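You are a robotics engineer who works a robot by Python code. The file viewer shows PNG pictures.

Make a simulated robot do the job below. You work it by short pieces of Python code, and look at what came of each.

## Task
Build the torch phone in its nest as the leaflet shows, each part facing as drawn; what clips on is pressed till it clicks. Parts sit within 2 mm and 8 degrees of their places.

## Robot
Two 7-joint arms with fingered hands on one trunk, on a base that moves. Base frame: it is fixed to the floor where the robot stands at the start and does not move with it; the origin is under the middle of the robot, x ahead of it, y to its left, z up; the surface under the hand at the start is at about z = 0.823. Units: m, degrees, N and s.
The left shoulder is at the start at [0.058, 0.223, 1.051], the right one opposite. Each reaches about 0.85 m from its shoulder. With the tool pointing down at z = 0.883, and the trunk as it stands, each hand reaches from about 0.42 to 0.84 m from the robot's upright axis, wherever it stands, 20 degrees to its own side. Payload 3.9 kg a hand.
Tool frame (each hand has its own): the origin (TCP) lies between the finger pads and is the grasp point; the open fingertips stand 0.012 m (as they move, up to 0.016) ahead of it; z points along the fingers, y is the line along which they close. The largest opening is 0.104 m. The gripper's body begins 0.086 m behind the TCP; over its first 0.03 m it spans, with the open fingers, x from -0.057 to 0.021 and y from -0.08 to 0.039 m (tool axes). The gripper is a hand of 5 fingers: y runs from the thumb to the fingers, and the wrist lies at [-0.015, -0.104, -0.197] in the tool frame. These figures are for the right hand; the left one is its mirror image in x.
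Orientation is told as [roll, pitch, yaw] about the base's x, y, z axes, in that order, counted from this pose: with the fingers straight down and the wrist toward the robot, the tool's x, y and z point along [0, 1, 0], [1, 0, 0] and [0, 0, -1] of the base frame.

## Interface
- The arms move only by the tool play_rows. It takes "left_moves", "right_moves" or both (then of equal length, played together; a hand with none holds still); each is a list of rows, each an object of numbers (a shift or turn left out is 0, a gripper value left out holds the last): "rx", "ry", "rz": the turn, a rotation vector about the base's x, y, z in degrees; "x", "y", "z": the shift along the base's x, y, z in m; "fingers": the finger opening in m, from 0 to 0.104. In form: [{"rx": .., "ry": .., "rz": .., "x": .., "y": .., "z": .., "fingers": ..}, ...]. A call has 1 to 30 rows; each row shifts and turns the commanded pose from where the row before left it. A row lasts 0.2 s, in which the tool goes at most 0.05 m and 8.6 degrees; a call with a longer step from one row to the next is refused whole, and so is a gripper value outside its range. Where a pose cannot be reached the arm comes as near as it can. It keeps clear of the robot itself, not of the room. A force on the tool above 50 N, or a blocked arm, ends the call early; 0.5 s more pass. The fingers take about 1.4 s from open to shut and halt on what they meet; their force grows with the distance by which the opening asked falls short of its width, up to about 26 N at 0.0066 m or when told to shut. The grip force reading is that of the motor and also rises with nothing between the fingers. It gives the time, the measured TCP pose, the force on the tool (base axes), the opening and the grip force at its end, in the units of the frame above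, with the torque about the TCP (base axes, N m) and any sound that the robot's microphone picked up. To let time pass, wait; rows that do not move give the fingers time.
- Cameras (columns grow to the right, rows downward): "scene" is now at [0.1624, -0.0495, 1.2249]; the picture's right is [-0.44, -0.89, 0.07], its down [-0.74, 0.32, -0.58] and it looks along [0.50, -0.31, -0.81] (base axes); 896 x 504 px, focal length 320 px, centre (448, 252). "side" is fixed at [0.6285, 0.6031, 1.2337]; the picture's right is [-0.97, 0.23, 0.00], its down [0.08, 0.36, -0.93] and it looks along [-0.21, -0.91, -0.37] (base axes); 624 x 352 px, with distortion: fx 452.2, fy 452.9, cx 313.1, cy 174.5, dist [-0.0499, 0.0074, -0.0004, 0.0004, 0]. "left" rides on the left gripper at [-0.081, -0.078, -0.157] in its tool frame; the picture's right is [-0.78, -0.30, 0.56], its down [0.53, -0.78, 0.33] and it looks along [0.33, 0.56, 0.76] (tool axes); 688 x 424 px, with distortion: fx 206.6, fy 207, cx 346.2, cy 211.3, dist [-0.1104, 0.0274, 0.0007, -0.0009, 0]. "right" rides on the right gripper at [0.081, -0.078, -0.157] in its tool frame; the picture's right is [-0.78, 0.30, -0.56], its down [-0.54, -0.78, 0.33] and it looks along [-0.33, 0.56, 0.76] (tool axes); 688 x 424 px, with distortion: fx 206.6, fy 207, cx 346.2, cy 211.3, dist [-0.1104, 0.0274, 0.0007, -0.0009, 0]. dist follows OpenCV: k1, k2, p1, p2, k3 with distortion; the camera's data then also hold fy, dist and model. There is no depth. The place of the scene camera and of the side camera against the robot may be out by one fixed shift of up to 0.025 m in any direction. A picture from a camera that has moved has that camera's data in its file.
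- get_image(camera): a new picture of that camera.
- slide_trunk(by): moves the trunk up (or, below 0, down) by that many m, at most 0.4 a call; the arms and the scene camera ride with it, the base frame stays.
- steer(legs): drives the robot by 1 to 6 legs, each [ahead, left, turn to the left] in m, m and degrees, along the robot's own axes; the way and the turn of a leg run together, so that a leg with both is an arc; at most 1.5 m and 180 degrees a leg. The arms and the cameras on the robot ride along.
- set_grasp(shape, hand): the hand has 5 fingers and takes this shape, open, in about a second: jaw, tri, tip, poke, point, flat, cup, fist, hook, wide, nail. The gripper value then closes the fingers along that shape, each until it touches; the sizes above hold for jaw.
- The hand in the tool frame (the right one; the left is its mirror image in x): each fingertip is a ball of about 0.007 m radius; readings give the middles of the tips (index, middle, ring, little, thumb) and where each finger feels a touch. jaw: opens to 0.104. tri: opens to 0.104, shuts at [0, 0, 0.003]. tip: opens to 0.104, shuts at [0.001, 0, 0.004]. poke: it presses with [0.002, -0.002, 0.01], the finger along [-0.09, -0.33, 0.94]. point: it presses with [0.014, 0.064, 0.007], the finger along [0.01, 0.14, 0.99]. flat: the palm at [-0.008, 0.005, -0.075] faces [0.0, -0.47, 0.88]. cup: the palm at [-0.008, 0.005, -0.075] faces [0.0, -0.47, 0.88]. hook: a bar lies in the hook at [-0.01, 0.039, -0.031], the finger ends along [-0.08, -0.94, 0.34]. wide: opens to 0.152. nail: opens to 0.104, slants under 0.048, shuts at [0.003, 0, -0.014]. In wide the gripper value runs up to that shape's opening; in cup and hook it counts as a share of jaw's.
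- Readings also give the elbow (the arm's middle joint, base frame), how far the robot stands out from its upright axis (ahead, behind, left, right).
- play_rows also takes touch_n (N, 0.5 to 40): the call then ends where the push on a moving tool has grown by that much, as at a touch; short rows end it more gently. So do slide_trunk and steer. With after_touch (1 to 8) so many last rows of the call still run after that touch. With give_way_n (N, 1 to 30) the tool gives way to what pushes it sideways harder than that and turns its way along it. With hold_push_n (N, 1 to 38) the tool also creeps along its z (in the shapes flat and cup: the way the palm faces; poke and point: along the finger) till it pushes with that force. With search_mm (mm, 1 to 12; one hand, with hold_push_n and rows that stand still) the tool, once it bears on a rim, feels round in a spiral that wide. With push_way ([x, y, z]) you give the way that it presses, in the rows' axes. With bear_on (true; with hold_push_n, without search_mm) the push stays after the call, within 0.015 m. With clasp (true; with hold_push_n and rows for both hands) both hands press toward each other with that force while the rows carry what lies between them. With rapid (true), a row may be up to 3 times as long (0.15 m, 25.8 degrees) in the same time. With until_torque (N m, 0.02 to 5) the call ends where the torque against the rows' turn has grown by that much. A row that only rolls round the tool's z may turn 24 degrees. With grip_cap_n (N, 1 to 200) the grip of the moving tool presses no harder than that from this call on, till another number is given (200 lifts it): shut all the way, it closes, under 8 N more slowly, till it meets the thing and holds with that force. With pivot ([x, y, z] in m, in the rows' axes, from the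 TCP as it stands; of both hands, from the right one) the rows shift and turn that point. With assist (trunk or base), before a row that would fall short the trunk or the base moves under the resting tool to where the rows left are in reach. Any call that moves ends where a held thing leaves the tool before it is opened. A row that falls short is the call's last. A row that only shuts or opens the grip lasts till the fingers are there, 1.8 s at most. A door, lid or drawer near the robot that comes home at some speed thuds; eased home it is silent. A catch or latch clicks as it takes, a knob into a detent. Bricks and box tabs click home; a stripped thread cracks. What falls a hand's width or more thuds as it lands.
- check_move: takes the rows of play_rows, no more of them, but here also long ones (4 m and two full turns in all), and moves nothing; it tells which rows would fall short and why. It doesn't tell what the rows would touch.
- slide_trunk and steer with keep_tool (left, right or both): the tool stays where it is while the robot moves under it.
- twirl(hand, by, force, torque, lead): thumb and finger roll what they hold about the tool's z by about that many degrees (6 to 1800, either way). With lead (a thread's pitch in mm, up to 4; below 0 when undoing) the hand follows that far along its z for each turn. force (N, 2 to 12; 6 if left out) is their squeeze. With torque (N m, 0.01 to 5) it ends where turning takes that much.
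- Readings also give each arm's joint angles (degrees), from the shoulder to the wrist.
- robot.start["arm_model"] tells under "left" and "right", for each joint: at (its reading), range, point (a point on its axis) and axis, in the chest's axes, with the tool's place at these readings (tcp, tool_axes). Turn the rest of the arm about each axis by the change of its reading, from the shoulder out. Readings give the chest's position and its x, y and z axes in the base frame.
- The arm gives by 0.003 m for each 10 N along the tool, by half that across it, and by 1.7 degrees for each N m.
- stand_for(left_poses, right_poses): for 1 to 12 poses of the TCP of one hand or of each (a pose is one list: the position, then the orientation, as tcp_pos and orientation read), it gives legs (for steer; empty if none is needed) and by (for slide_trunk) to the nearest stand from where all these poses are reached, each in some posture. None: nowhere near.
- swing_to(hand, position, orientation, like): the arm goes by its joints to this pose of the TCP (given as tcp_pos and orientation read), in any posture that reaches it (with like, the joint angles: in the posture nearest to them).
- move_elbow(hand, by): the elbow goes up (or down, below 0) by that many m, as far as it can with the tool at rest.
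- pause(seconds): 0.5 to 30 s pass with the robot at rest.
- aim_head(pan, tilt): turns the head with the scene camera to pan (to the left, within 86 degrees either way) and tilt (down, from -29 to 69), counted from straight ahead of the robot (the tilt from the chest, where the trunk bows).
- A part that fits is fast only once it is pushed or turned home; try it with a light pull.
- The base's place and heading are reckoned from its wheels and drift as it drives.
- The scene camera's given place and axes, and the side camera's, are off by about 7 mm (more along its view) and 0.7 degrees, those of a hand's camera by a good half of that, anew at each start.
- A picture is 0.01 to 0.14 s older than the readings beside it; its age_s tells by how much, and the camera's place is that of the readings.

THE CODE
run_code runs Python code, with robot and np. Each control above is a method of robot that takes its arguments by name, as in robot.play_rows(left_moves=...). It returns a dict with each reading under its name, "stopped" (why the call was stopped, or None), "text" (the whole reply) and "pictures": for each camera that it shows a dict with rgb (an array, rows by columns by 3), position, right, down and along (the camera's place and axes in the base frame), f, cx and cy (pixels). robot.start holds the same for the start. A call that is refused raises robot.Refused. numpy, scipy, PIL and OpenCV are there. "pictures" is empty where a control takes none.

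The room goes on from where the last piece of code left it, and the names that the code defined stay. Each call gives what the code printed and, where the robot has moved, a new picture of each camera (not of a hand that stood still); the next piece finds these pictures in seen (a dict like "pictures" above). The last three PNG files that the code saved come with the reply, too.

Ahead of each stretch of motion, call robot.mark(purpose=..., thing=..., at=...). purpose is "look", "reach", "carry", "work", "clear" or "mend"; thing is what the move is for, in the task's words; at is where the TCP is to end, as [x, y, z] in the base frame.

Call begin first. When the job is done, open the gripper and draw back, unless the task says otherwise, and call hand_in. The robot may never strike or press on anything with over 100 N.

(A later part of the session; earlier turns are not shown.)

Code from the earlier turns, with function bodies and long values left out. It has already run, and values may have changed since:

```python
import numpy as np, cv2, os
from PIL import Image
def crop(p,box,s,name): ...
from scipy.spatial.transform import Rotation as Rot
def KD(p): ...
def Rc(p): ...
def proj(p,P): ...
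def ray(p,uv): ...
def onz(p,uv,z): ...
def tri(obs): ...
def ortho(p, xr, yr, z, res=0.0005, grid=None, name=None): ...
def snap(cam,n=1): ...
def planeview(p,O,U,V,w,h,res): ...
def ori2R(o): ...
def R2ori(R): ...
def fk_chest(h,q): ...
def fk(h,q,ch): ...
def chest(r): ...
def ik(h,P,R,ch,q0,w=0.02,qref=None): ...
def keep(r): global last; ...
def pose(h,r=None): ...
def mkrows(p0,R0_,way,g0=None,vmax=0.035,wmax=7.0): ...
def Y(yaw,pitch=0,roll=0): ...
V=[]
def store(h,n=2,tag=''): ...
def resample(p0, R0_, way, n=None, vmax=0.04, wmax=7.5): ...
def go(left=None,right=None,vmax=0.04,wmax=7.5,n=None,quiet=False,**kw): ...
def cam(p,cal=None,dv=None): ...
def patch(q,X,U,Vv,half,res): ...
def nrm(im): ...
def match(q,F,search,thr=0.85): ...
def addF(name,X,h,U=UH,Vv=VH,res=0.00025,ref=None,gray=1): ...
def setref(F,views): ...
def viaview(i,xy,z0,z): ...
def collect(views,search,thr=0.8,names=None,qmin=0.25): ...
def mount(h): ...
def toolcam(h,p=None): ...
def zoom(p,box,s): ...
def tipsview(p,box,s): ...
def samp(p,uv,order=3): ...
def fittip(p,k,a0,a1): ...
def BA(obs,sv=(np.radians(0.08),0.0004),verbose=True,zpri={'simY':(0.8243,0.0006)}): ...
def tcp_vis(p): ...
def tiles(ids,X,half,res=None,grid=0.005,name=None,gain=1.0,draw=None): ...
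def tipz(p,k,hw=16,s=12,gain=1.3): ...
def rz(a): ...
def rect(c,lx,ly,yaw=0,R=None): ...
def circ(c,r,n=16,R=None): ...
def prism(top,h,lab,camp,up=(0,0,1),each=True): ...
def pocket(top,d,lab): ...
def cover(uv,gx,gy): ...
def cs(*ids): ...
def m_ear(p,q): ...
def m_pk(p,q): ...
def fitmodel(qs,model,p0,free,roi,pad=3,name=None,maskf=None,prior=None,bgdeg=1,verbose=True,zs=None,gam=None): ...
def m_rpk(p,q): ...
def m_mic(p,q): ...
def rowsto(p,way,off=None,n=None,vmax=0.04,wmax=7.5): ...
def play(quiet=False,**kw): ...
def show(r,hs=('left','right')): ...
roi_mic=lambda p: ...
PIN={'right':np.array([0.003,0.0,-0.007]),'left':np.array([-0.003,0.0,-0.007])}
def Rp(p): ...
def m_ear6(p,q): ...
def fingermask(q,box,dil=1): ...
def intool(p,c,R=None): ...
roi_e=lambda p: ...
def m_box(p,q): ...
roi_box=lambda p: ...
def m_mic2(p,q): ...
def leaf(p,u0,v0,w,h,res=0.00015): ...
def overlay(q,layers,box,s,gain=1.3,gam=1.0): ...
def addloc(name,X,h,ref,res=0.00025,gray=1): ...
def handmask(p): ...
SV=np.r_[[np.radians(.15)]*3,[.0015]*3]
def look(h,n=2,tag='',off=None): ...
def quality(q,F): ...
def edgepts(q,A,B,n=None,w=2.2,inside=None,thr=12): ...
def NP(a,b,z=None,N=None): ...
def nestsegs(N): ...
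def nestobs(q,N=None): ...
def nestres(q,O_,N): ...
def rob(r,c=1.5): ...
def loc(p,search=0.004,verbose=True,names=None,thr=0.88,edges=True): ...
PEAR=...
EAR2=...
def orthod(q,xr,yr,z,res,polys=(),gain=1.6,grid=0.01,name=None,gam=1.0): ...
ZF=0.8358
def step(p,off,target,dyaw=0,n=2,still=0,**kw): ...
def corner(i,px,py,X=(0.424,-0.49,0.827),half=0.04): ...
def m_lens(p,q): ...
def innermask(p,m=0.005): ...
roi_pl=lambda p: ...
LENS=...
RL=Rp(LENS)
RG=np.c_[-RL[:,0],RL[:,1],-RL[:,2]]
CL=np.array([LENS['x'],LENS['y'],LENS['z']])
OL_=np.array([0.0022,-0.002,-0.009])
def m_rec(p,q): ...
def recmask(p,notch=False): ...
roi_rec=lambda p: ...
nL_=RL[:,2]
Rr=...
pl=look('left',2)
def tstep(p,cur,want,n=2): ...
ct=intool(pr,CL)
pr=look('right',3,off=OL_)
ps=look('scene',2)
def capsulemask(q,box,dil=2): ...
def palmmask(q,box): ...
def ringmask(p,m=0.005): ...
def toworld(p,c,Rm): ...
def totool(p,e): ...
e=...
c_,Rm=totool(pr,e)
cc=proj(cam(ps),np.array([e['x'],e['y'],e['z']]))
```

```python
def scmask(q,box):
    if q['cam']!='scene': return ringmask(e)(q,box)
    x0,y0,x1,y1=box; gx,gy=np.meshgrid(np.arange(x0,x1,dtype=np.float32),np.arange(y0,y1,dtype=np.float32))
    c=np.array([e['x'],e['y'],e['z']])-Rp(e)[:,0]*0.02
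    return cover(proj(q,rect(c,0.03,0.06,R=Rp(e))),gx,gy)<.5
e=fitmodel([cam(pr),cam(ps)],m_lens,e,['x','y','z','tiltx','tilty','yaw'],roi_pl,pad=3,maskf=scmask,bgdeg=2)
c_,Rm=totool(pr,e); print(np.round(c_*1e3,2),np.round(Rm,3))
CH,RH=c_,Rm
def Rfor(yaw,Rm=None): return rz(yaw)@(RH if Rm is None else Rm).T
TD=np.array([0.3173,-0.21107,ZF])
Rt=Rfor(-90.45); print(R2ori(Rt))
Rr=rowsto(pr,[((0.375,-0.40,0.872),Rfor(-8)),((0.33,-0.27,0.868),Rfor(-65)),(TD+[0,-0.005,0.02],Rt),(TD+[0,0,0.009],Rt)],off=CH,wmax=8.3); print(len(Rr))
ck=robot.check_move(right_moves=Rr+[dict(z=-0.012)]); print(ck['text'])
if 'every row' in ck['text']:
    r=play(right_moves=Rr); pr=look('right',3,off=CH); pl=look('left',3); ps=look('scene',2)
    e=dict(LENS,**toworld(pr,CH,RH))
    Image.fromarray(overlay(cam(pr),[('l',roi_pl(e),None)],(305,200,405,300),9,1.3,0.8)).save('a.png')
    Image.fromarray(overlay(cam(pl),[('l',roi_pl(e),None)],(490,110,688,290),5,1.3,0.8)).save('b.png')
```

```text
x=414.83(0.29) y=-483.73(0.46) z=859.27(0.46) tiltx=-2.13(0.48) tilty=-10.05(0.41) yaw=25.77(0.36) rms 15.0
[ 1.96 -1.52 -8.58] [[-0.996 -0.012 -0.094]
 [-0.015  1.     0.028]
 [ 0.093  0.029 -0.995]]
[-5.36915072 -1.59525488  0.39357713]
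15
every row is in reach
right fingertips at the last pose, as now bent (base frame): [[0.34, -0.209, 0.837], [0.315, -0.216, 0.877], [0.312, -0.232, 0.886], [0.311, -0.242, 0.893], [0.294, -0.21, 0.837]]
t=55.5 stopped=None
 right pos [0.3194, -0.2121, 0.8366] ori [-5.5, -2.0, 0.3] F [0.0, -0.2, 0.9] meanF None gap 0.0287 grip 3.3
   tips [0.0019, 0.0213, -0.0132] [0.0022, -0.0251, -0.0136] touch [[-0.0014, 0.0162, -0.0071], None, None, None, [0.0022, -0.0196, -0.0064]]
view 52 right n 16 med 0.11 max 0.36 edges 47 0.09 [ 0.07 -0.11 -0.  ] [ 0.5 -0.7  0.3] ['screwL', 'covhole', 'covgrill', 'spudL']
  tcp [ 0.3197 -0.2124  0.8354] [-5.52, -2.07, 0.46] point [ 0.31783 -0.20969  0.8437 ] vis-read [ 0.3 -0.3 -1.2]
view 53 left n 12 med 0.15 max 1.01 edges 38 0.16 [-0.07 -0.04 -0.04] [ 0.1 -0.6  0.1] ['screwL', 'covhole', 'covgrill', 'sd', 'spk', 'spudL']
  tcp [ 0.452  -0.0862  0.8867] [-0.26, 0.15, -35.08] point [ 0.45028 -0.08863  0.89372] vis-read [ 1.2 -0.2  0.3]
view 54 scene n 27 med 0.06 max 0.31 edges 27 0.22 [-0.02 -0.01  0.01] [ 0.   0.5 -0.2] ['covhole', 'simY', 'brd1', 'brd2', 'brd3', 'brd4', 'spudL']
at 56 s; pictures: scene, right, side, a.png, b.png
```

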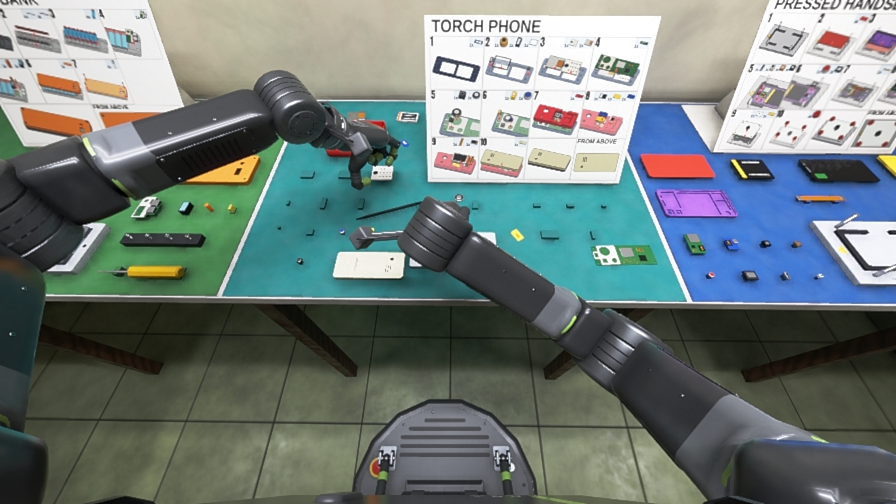

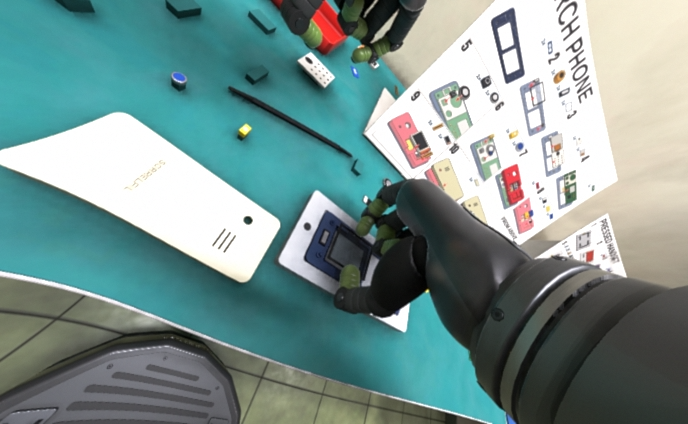

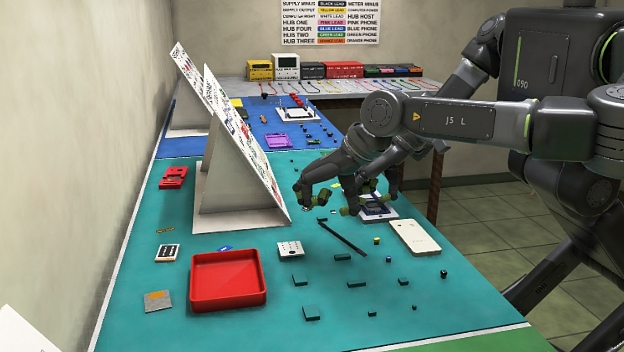

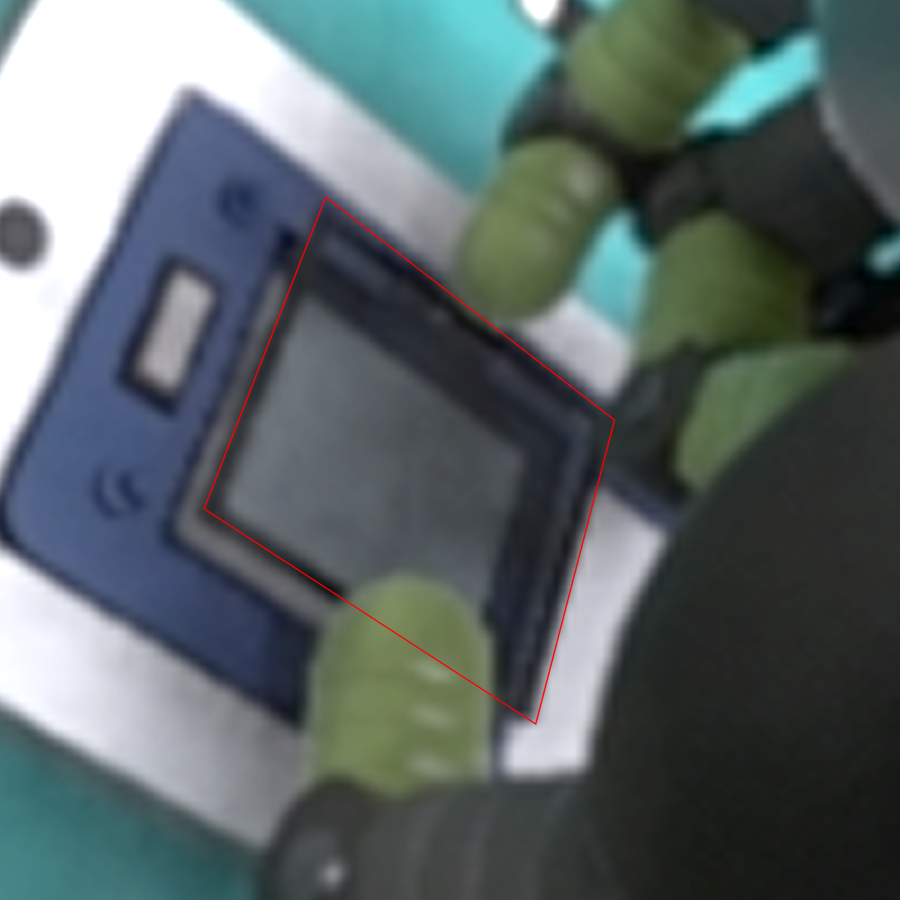

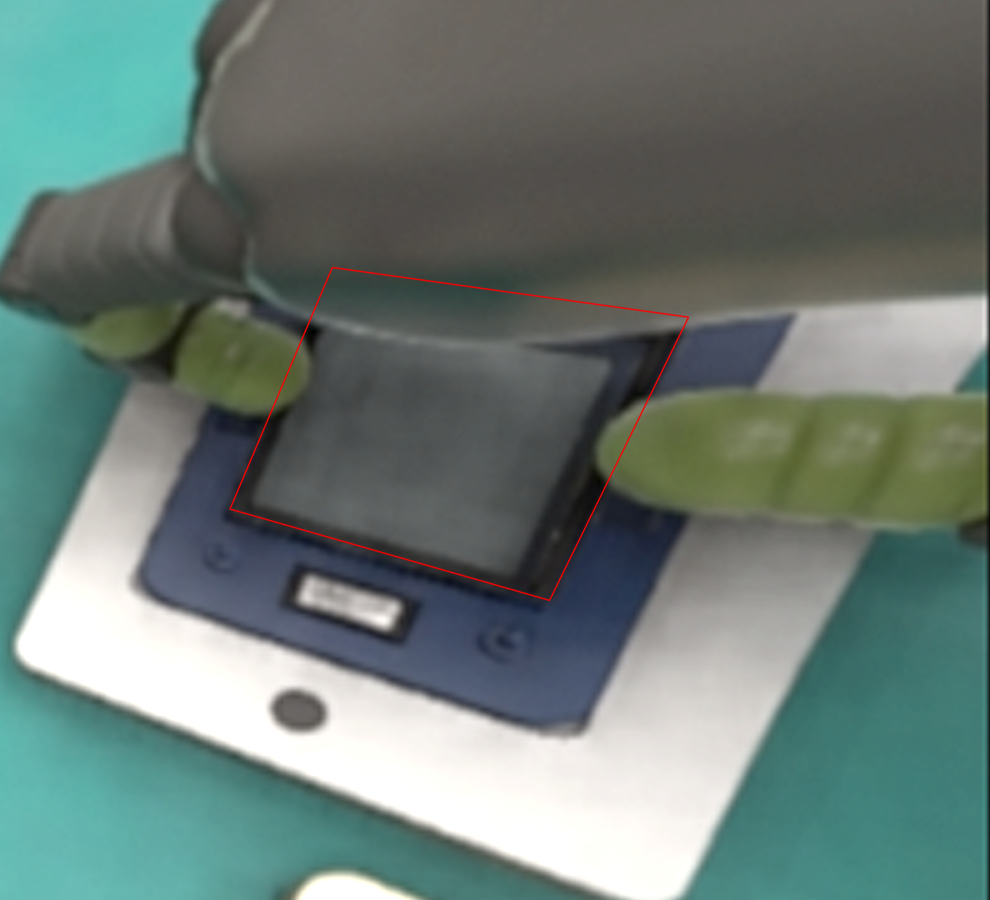

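```python
rec=rect(TD,.0372,.0457,-.45)
a=orthod(cam(pl),(0.29,0.345),(-0.24,-0.178),e['z'],0.00008,[roi_pl(e)],gain=1.6,gam=0.7,grid=0)
b=orthod(cam(pl),(0.29,0.345),(-0.24,-0.178),e['z'],0.00008,[],gain=1.6,gam=0.7,grid=0.005)
Image.fromarray(np.hstack([a,b])).save('a.png')
a=orthod(cam(pr),(0.29,0.345),(-0.24,-0.178),e['z'],0.00008,[roi_pl(e)],gain=1.4,gam=0.7,grid=0)
b=orthod(cam(pr),(0.29,0.345),(-0.24,-0.178),ZF,0.00008,[rec],gain=1.4,gam=0.7,grid=0.005)
Image.fromarray(np.hstack([a,b])).save('b.png'); print(e)
```

```text
{'x': np.float64(0.3178269946362008), 'y': np.float64(-0.2096895828679485), 'z': np.float64(0.8437023655341975), 'tiltx': np.float64(0.4783534110395666), 'tilty': np.float64(-0.13893627738836967), 'yaw': np.float64(-90.39335634100733), 'lx': np.float64(0.04459383034689875), 'ly': np.float64(0.03619201565600962), 'h': 0.001, 'w': np.float64(0.002397853820222379), 'blur': 1.0, 'rms': np.float64(10.226746789468166)}
at 56 s; pictures: a.png, b.png
```

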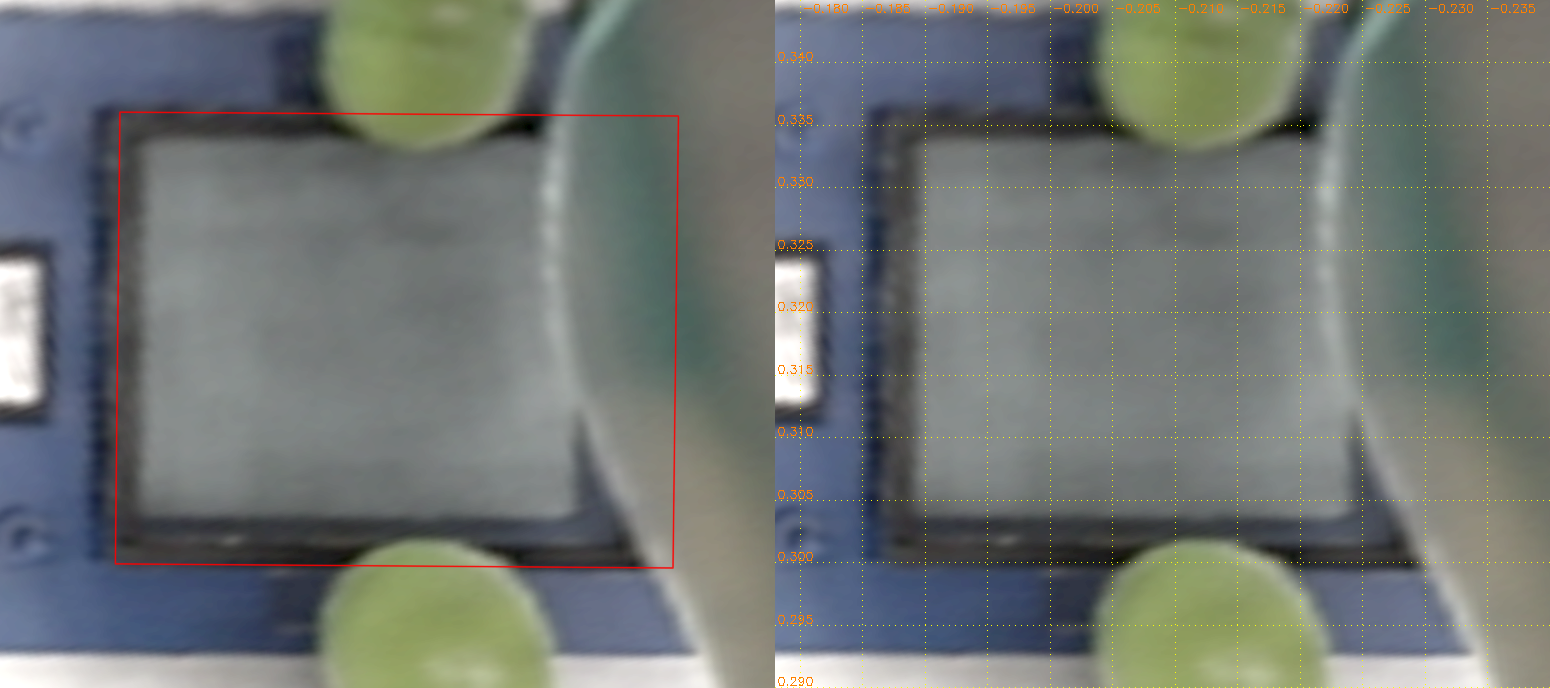

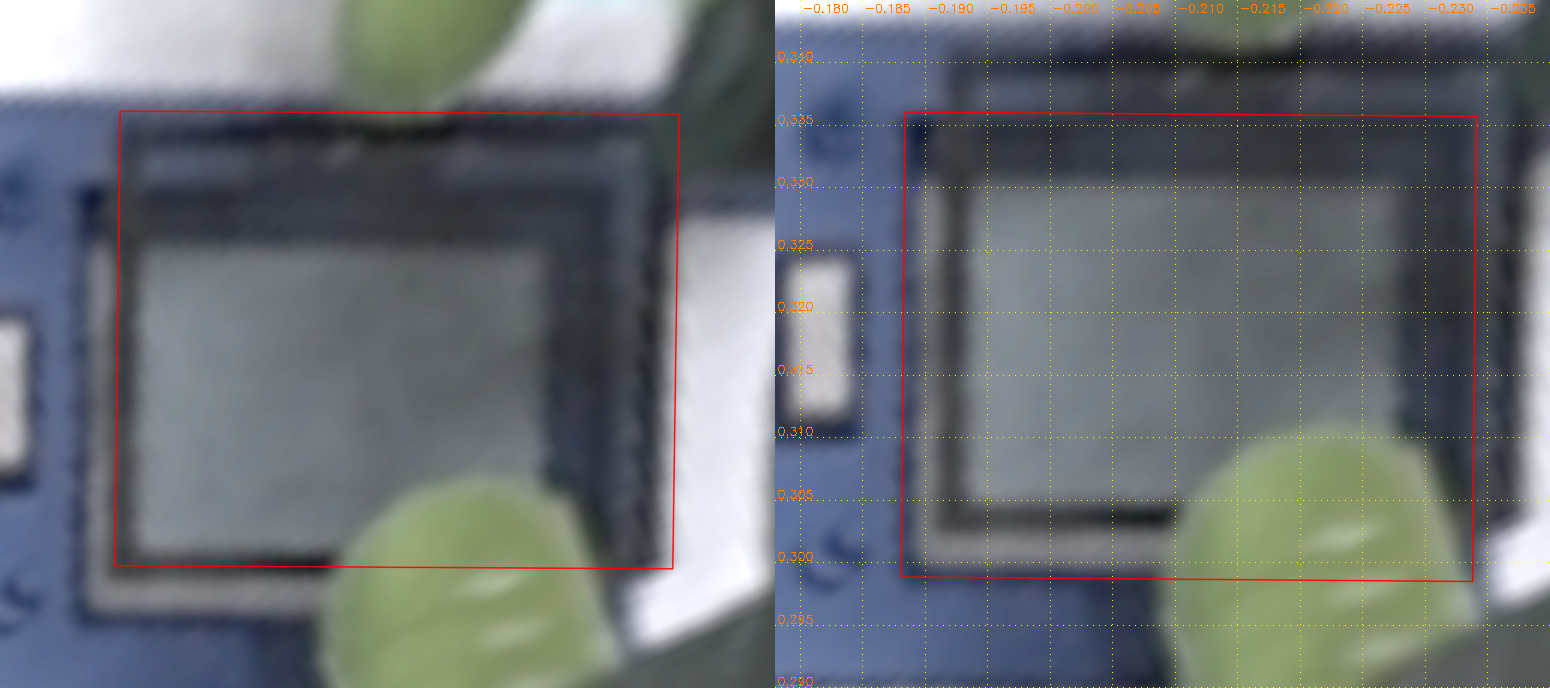

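```python
t,R=tcp_vis(pr); CH=CH+R.T@np.array([0,0,-0.0008])
r=step(pr,CH,TD+[0,0,0.0018])
pr=look('right',2,off=CH)
```

```text
step [-0.53 -1.38 -5.3 ]
t=57.0 stopped=None
 right pos [0.3198, -0.2127, 0.8302] ori [-5.6, -1.4, 0.4] F [0.0, 1.1, 0.3] meanF None gap 0.0287 grip 3.0
   tips [0.0019, 0.0213, -0.0132] [0.0022, -0.0251, -0.0136] touch [[-0.0015, 0.0157, -0.0072], None, None, None, [0.0018, -0.0202, -0.007]]
view 55 right n 17 med 0.12 max 0.36 edges 47 0.06 [ 0.08 -0.31  0.1 ] [-0.3 -1.3 -0.8] ['screwL', 'covhole', 'covgrill', 'spudL']
  tcp [ 0.3186 -0.2151  0.8301] [-5.58, -1.77, 0.52] point [ 0.31679 -0.21235  0.83763] vis-read [-1.2 -2.4 -0.1]
at 57 s; pictures: scene, right, side
```

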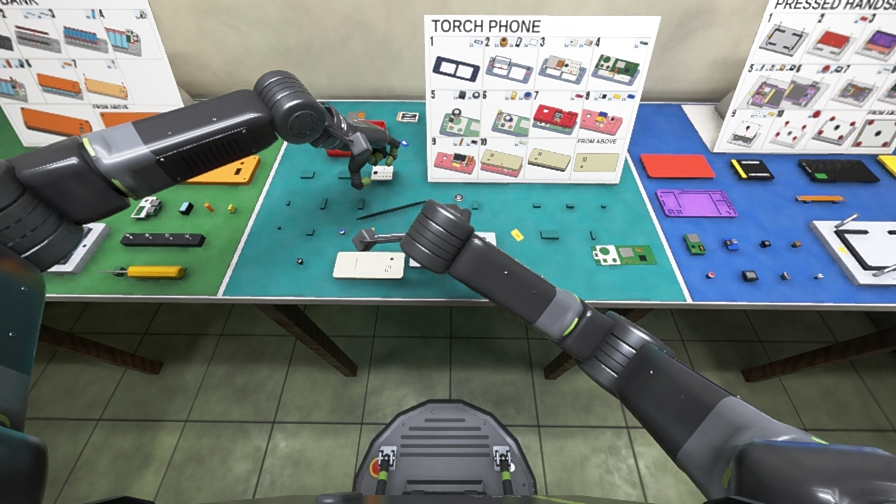

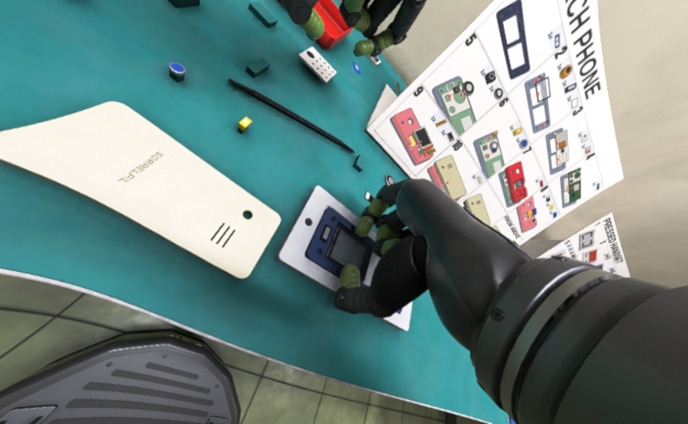

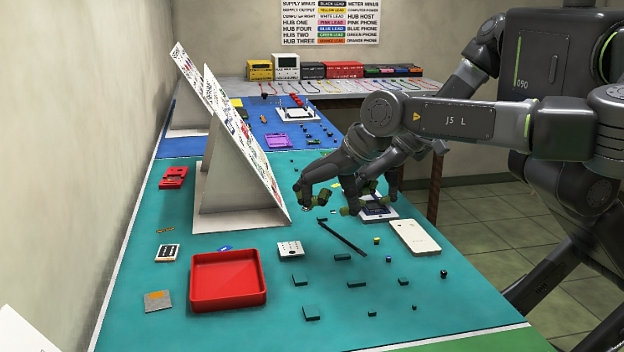

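```python
CMD={'left':None,'right':None}; ERR={'left':[],'right':[]}
def play(quiet=False,**kw):
    r=keep(robot.play_rows(**kw))
    for h in('left','right'):
        if h+'_moves' in kw and CMD[h] is not None:
            if r['stopped'] or kw.get('hold_push_n') or kw.get('pivot') or kw.get('assist'): CMD[h]=None
            else: CMD[h]=CMD[h]+np.sum([[w.get(k,0) for k in 'xyz'] for w in kw[h+'_moves']],0)
    if not quiet: show(r,[h for h in('left','right') if h+'_moves' in kw])
    return r
def look(h,n=2,tag='',off=None,**kw):
    p=store(h,n,tag); p['sv']=SV if h!='scene' else np.r_[[np.radians(.1)]*3,[.0006]*3]; loc(p,**kw)
    if h!='scene':
        t,R=tcp_vis(p)
        if CMD[h] is None: CMD[h]=t.copy(); ERR[h]=[]
        ERR[h].append(t-CMD[h])
        print('  tcp',np.round(t,4),np.round(R2ori(R),2).tolist(),'point',np.round(t+R@(PIN[h] if off is None else off),5),'vis-cmd',np.round((t-CMD[h])*1e3,1))
    return p
CMD['right']=tcp_vis(pr)[0]
r=play(right_moves=[dict(x=0.0004,y=0.001),dict(z=-0.0008)])
pr=look('right',2,off=CH)
```

```text
t=57.5 stopped=None
 right pos [0.3197, -0.2135, 0.8317] ori [-5.8, -1.3, 0.6] F [0.2, -0.8, -0.2] meanF None gap 0.0287 grip 2.8
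   tips [0.0019, 0.0213, -0.0132] [0.0022, -0.0251, -0.0136] touch [[-0.0023, 0.0155, -0.0072], None, None, None, [0.002, -0.0199, -0.0078]]
view 56 right n 17 med 0.12 max 0.53 edges 47 0.08 [ 0.02 -0.05 -0.01] [ 0.4 -1.7 -0.6] ['screwL', 'covhole', 'covgrill', 'spudL']
  tcp [ 0.3196 -0.2143  0.8302] [-5.62, -1.58, 0.53] point [ 0.31782 -0.21158  0.83768] vis-cmd [ 0.6 -0.2  0.8]
at 58 s; pictures: scene, side
```

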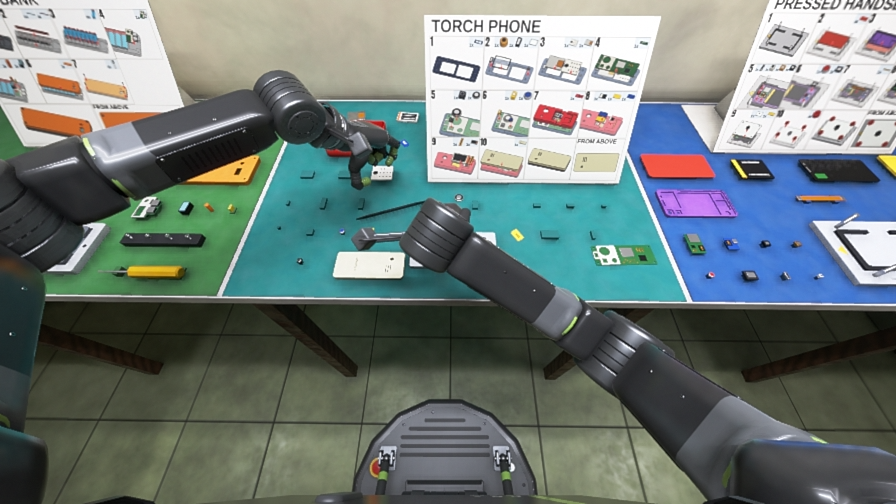

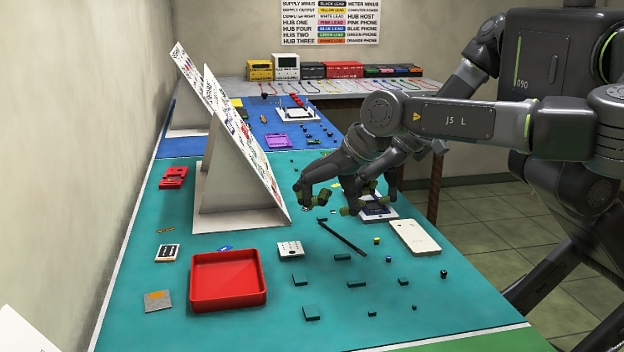

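```python
r=play(right_moves=[dict(x=-0.0003,y=0.0004),dict(z=-0.001),dict(z=-0.001),dict(),dict()])
pr=look('right',3,off=CH); pl=look('left',2)
e=dict(LENS,**toworld(pr,CH,RH))
a=orthod(cam(pl),(0.29,0.345),(-0.24,-0.178),e['z'],0.00008,[roi_pl(e)],gain=1.6,gam=0.7,grid=0)
b=orthod(cam(pr),(0.29,0.345),(-0.24,-0.178),e['z'],0.00008,[roi_pl(e)],gain=1.4,gam=0.7,grid=0)
Image.fromarray(np.hstack([a,b])).save('a.png')
```

```text
t=58.6 stopped=None
 right pos [0.3187, -0.2124, 0.8283] ori [-5.6, -1.5, 0.5] F [-0.1, 0.3, 2.4] meanF [0.47, 0.6, 2.31] gap 0.0287 grip 3.1
   tips [0.0019, 0.0213, -0.0132] [0.0022, -0.0251, -0.0136] touch [[-0.0009, 0.0176, -0.0066], None, None, None, [0.0017, -0.0208, -0.0081]]
view 57 right n 17 med 0.10 max 0.53 edges 46 0.10 [-0.05 -0.18  0.  ] [ 0.9 -1.6  0.3] ['screwL', 'covhole', 'covgrill', 'spudL']
  tcp [ 0.3189 -0.2134  0.8287] [-5.55, -1.6, 0.54] point [ 0.31713 -0.2106   0.8362 ] vis-cmd [0.2 0.4 1.4]
view 58 left n 13 med 0.17 max 0.88 edges 36 0.15 [-0.07 -0.03 -0.05] [ 0.1 -1.   0. ] ['screwL', 'covhole', 'covgrill', 'simY', 'sd', 'spk', 'spudL']
  tcp [ 0.4519 -0.0862  0.8866] [-0.29, 0.12, -35.09] point [ 0.45021 -0.08859  0.89366] vis-cmd [0. 0. 0.]
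at 59 s; pictures: scene, side, a.png
```

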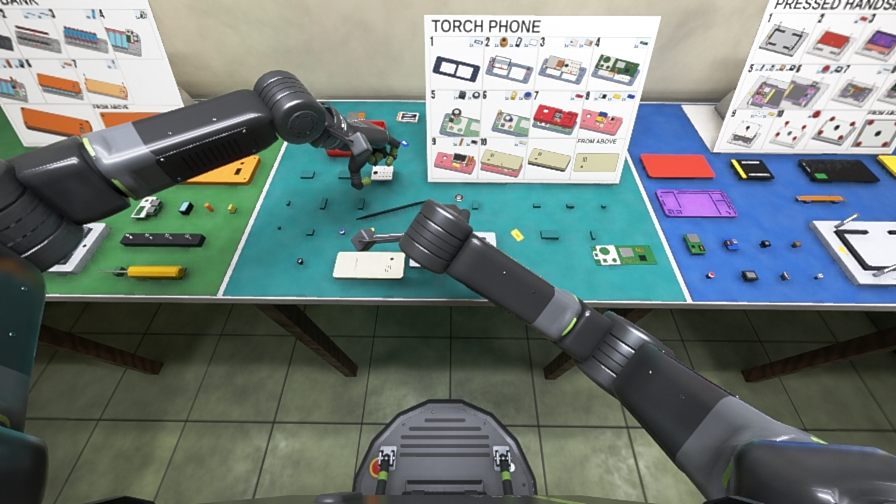

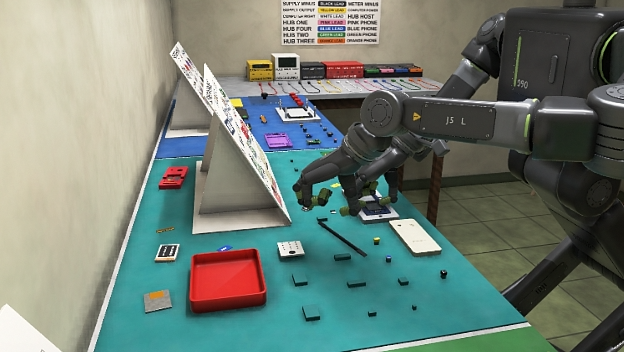

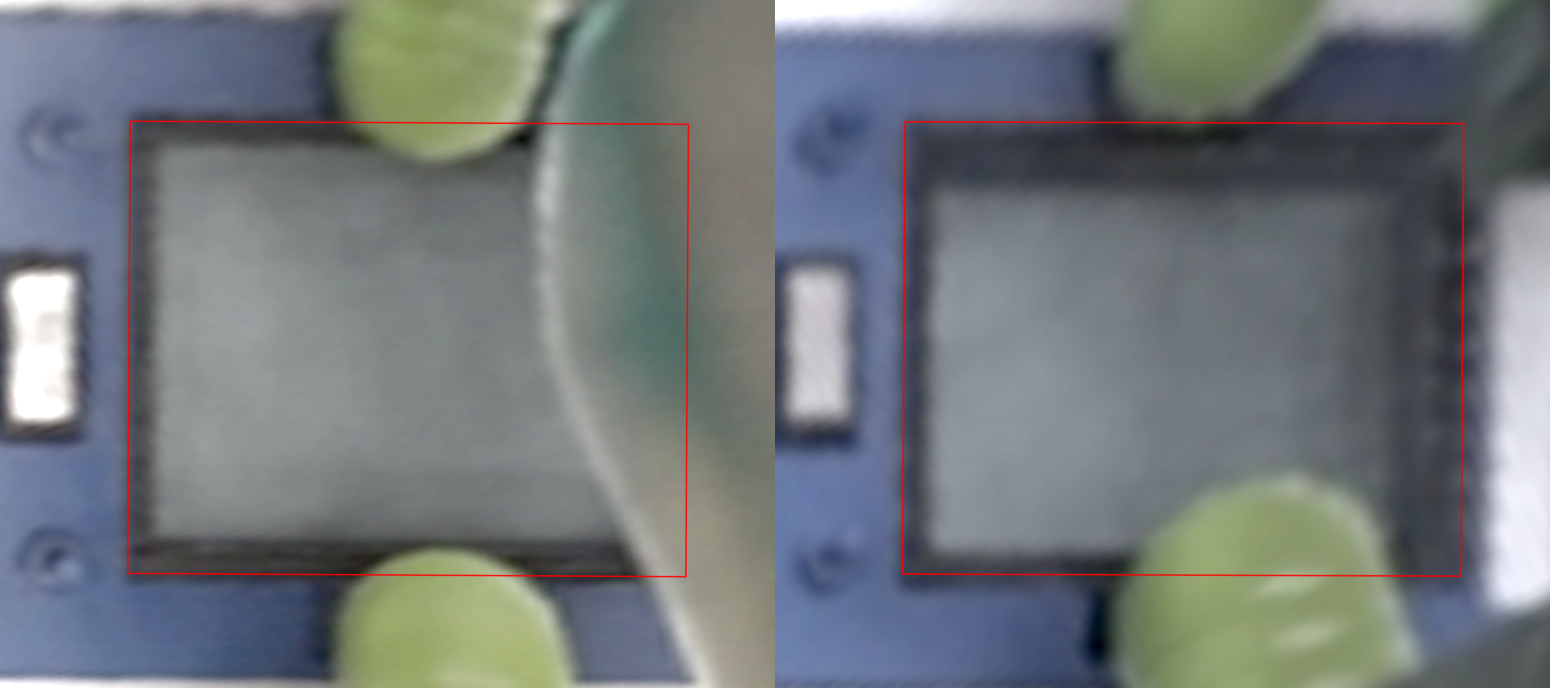

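```python
robot.mark(purpose='clear',thing='lens',at=[0.319,-0.225,0.86])
r=play(right_moves=[dict(y=-0.0004),dict(fingers=0.040),dict(z=0.004,fingers=0.046),dict(z=0.012),dict(z=0.015,y=-0.02)])
pr=look('right',3); pl=look('left',3)
low=rect(TD-[0,0,0.003],.0362,.0446,-.45)
a=orthod(cam(pl),(0.29,0.345),(-0.24,-0.178),ZF,0.00008,[rec],gain=1.6,gam=0.7,grid=0)
b=orthod(cam(pr),(0.29,0.345),(-0.24,-0.178),ZF,0.00008,[rec],gain=1.4,gam=0.7,grid=0)
Image.fromarray(np.hstack([a,b])).save('a.png')
```

```text
t=60.7 stopped=None
 right pos [0.319, -0.2346, 0.8592] ori [-5.6, -1.4, 0.5] F [-0.1, -0.3, 0.1] meanF None gap 0.0473 grip 0.0
   tips [0.0011, 0.0299, -0.0128] [0.0014, -0.0313, -0.0139] touch None
view 59 right n 18 med 0.12 max 0.67 edges 44 0.08 [ 0.07 -0.1  -0.02] [ 2.  -1.4 -0. ] ['screwL', 'covhole', 'covgrill', 'sd', 'spk', 'spudL']
  tcp [ 0.3187 -0.2354  0.8589] [-5.51, -1.6, 0.56] point [ 0.31851 -0.23171  0.86561] vis-cmd [ 0.  -1.3  0.6]
view 60 left n 12 med 0.14 max 1.02 edges 41 0.12 [-0.03 -0.03 -0.03] [ 0.  -1.3  0.2] ['screwL', 'covhole', 'covgrill', 'sd', 'spk', 'spudL']
  tcp [ 0.4519 -0.0869  0.8869] [-0.24, 0.16, -35.09] point [ 0.45021 -0.08936  0.89389] vis-cmd [ 0.  -0.8  0.2]
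at 61 s; pictures: scene, right, side, a.png
```

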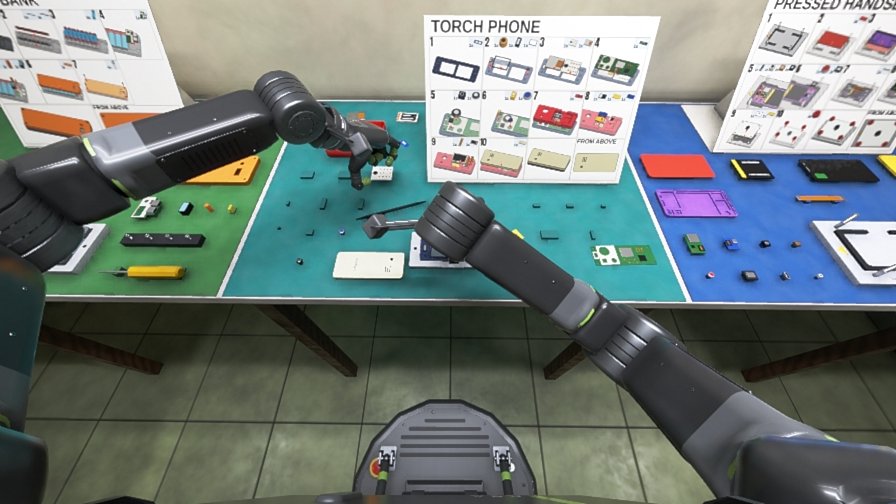

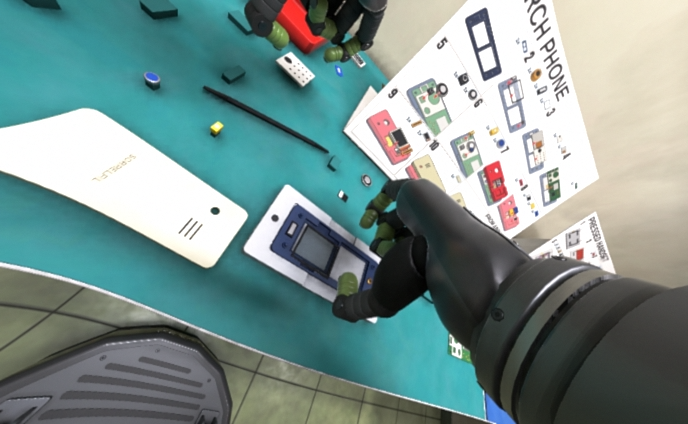

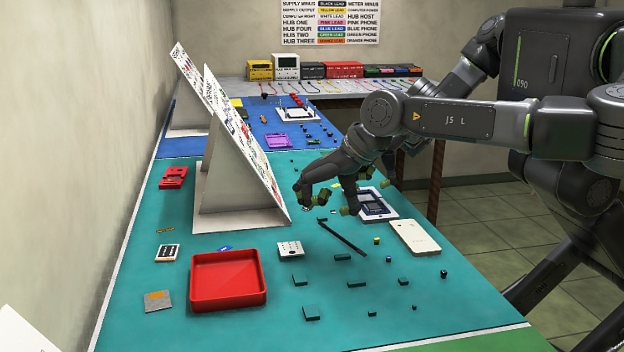

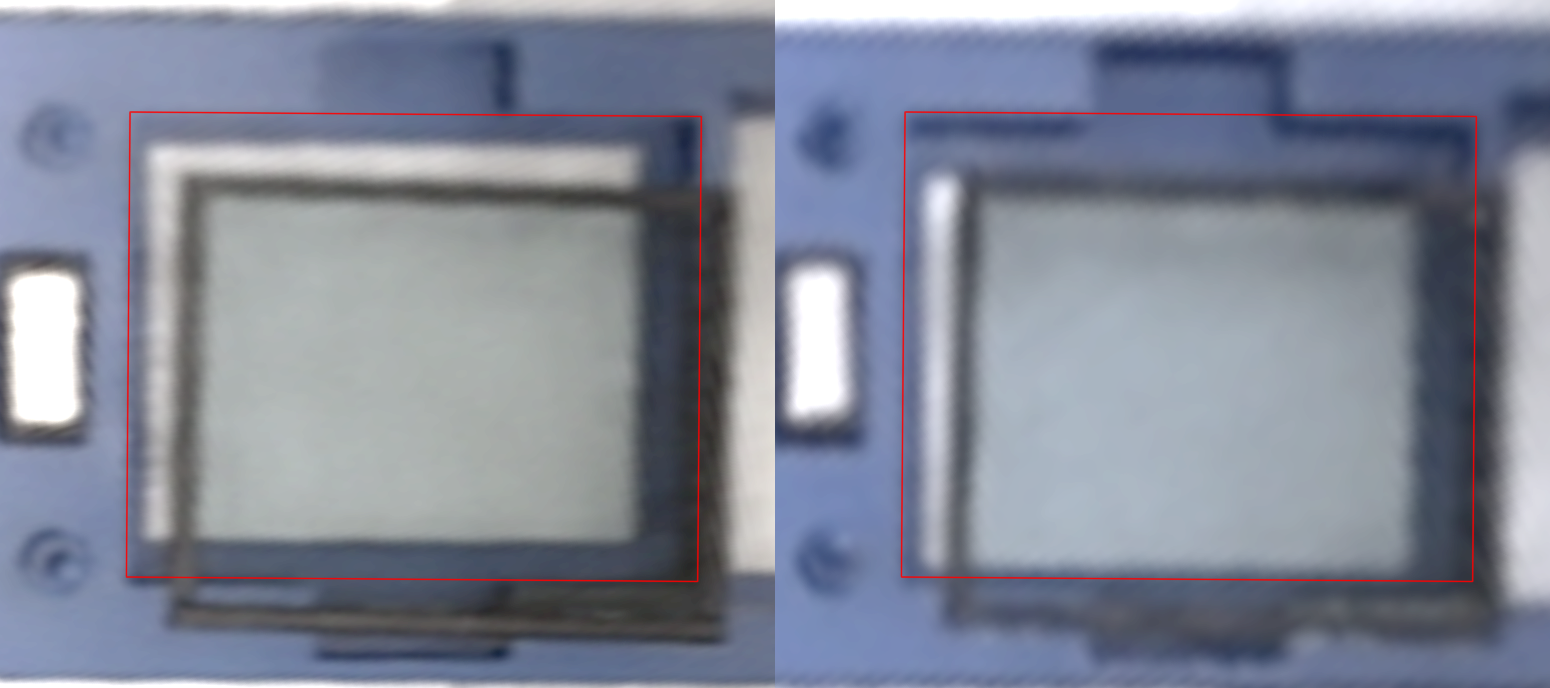

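```python
e=dict(LENS,x=.3125,y=-.214,z=.8369,tiltx=0.,tilty=0.,yaw=-91.5)
e=fitmodel([cam(pl),cam(pr)],m_lens,e,['x','y','z','yaw'],roi_pl,pad=1,maskf=ringmask(e,0.0035),bgdeg=1)
print(np.round(roi_pl(e),4))
robot.mark(purpose='mend',thing='lens',at=[0.305,-0.229,0.847])
r=keep(robot.set_grasp(shape='poke',hand='right')); show(r,['right']); print(r['right_fingertips'])
pr=look('right',2)
Image.fromarray(zoom(pr,(280,170,440,330),6)).save('a.png')
```

```text
x=313.32(0.07) y=-213.59(0.14) z=835.87(0.25) yaw=-92.29(0.29) rms 14.6
[[ 0.3305 -0.2366  0.8359]
 [ 0.3323 -0.192   0.8359]
 [ 0.2961 -0.1906  0.8359]
 [ 0.2944 -0.2351  0.8359]]
t=62.3 stopped=None
 right pos [0.319, -0.2341, 0.859] ori [-5.6, -1.6, 0.5] F [-0.7, -0.2, 0.0] meanF None gap 0.0 grip 0.1
   tips [0.0019, 0.003, 0.0043] [0.0119, 0.0002, -0.0372] touch None
[[0.0019, 0.003, 0.0043], [-0.0088, -0.0026, -0.042], [-0.025, -0.0069, -0.0494], [-0.0377, -0.0093, -0.0557], [0.0119, 0.0002, -0.0372]]
view 61 right n 18 med 0.12 max 0.65 edges 52 0.06 [ 0.1  -0.02 -0.06] [ 0.8 -0.4 -0.7] ['screwL', 'covhole', 'covgrill', 'sd', 'spk', 'spudL']
  tcp [ 0.3188 -0.2345  0.8588] [-5.6, -1.58, 0.52] point [ 0.31857 -0.23084  0.86551] vis-cmd [ 0.1 -0.4  0.5]
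at 62 s; pictures: scene, right, side, a.png
```

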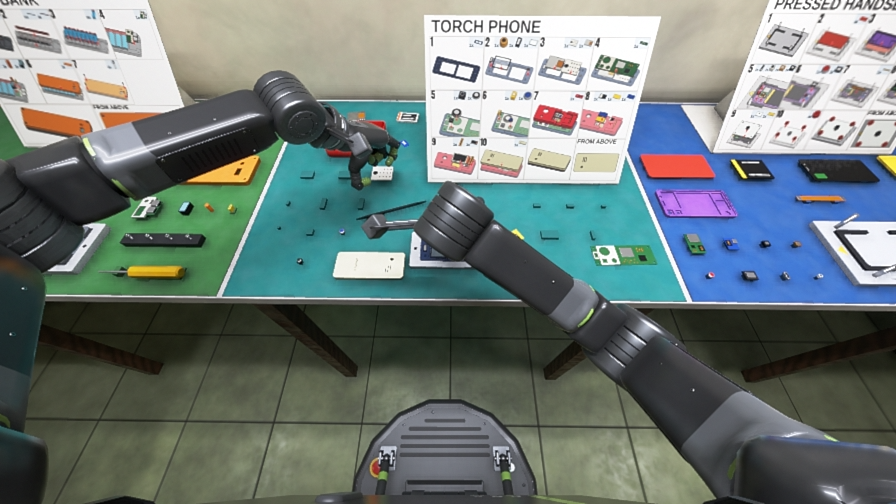

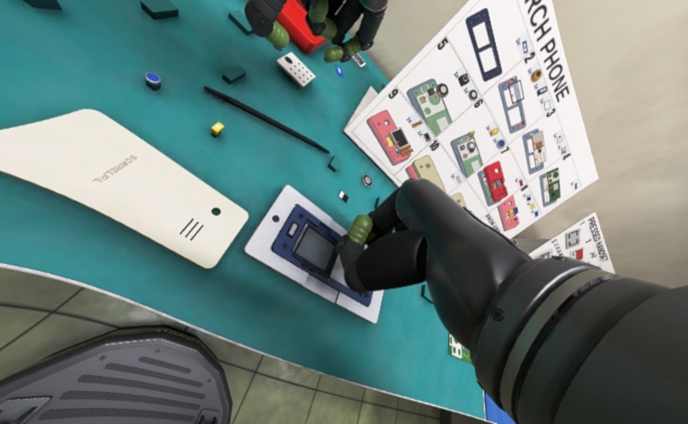

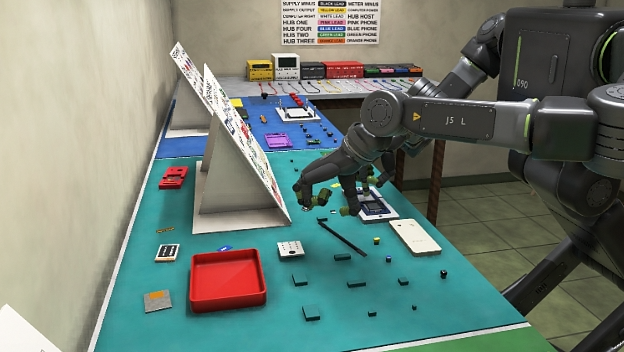

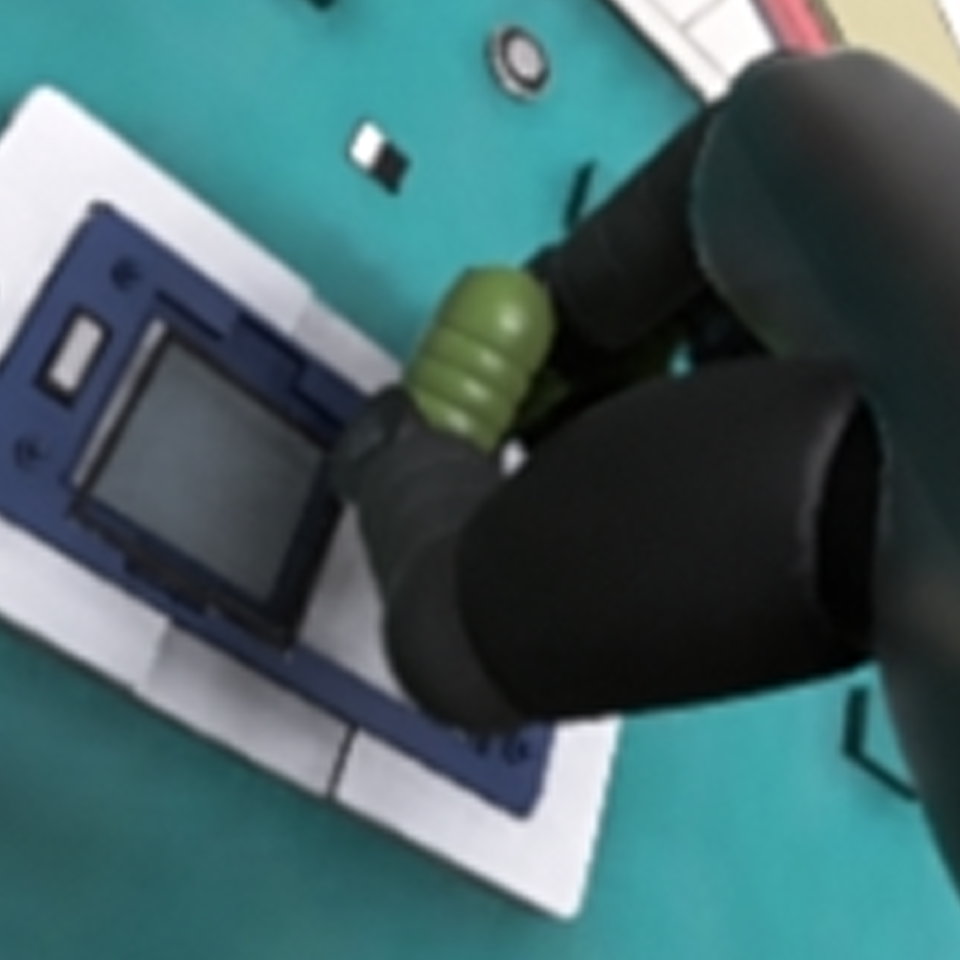

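```python
BALL=np.array([0.0019,0.0025,0.0043])
Rr=rowsto(pr,[((0.3035,-0.2265,0.8368+0.0067+0.002),Y(0.5,-1,-3))],off=BALL,n=3)
r=play(right_moves=Rr)
r=play(right_moves=[dict()]*4,hold_push_n=1.5,push_way=[0,0,-1])
pl=look('left',2)
r=play(right_moves=[dict(x=0.001,y=0.0006)]*5+[dict()],hold_push_n=1.5,push_way=[0,0,-1])
pl2=look('left',2); pr=look('right',2,off=BALL)
a=orthod(cam(pl),(0.29,0.345),(-0.24,-0.178),ZF,0.00008,[rec],gain=1.6,gam=0.7,grid=0)
b=orthod(cam(pl2),(0.29,0.345),(-0.24,-0.178),ZF,0.00008,[rec],gain=1.6,gam=0.7,grid=0)
Image.fromarray(np.hstack([a,b])).save('a.png')
```

```text
t=63.3 stopped=None
 right pos [0.3013, -0.2271, 0.85] ori [-3.1, -0.9, 0.5] F [-0.4, 0.6, -0.2] meanF None gap 0.0 grip 0.1
   tips [0.0018, -0.0009, 0.0027] [0.0061, -0.003, -0.041] touch None
t=64.4 stopped=None
 right pos [0.3012, -0.2271, 0.8485] ori [-3.1, -0.9, 0.5] F [-0.2, 0.4, -0.6] meanF [0.17, 0.11, -0.01] gap 0.0 grip 0.1
   tips [0.0034, 0.0004, 0.0031] [0.0061, -0.003, -0.041] touch None
view 62 left n 13 med 0.16 max 0.98 edges 55 0.16 [-0.05 -0.02 -0.04] [ 0.1 -1.   0.1] ['screwL', 'covhole', 'covgrill', 'simY', 'sd', 'spk', 'spudL']
  tcp [ 0.452  -0.0864  0.8867] [-0.28, 0.16, -35.09] point [ 0.45026 -0.08879  0.89375] vis-cmd [ 0.1 -0.2  0.1]
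t=65.8 stopped=None
 right pos [0.3066, -0.2248, 0.848] ori [-3.1, -0.9, 0.5] F [0.0, -0.1, -0.2] meanF None gap 0.0 grip 0.0
   tips [0.0027, -0.0015, 0.0019] [0.0066, -0.0042, -0.0413] touch [[0.0044, 0.0007, 0.0103], None, None, None, None]
view 63 left n 13 med 0.15 max 1.00 edges 53 0.17 [-0.04 -0.02 -0.04] [ 0.1 -1.1  0.1] ['screwL', 'covhole', 'covgrill', 'simY', 'sd', 'spk', 'spudL']
  tcp [ 0.4519 -0.0863  0.8867] [-0.27, 0.16, -35.08] point [ 0.45026 -0.08878  0.89375] vis-cmd [ 0.  -0.2  0.1]
view 64 right n 19 med 0.10 max 0.46 edges 40 0.06 [-0.03 -0.13 -0.02] [ 0.8 -0.5 -0.6] ['screwL', 'covhole', 'covgrill', 'sd', 'spk', 'spudL']
  tcp [ 0.3056 -0.2254  0.8461] [-3.08, -1.0, 0.51] point [ 0.30814 -0.22372  0.84179] vis-cmd [0. 0. 0.]
at 66 s; pictures: scene, right, side, a.png
```

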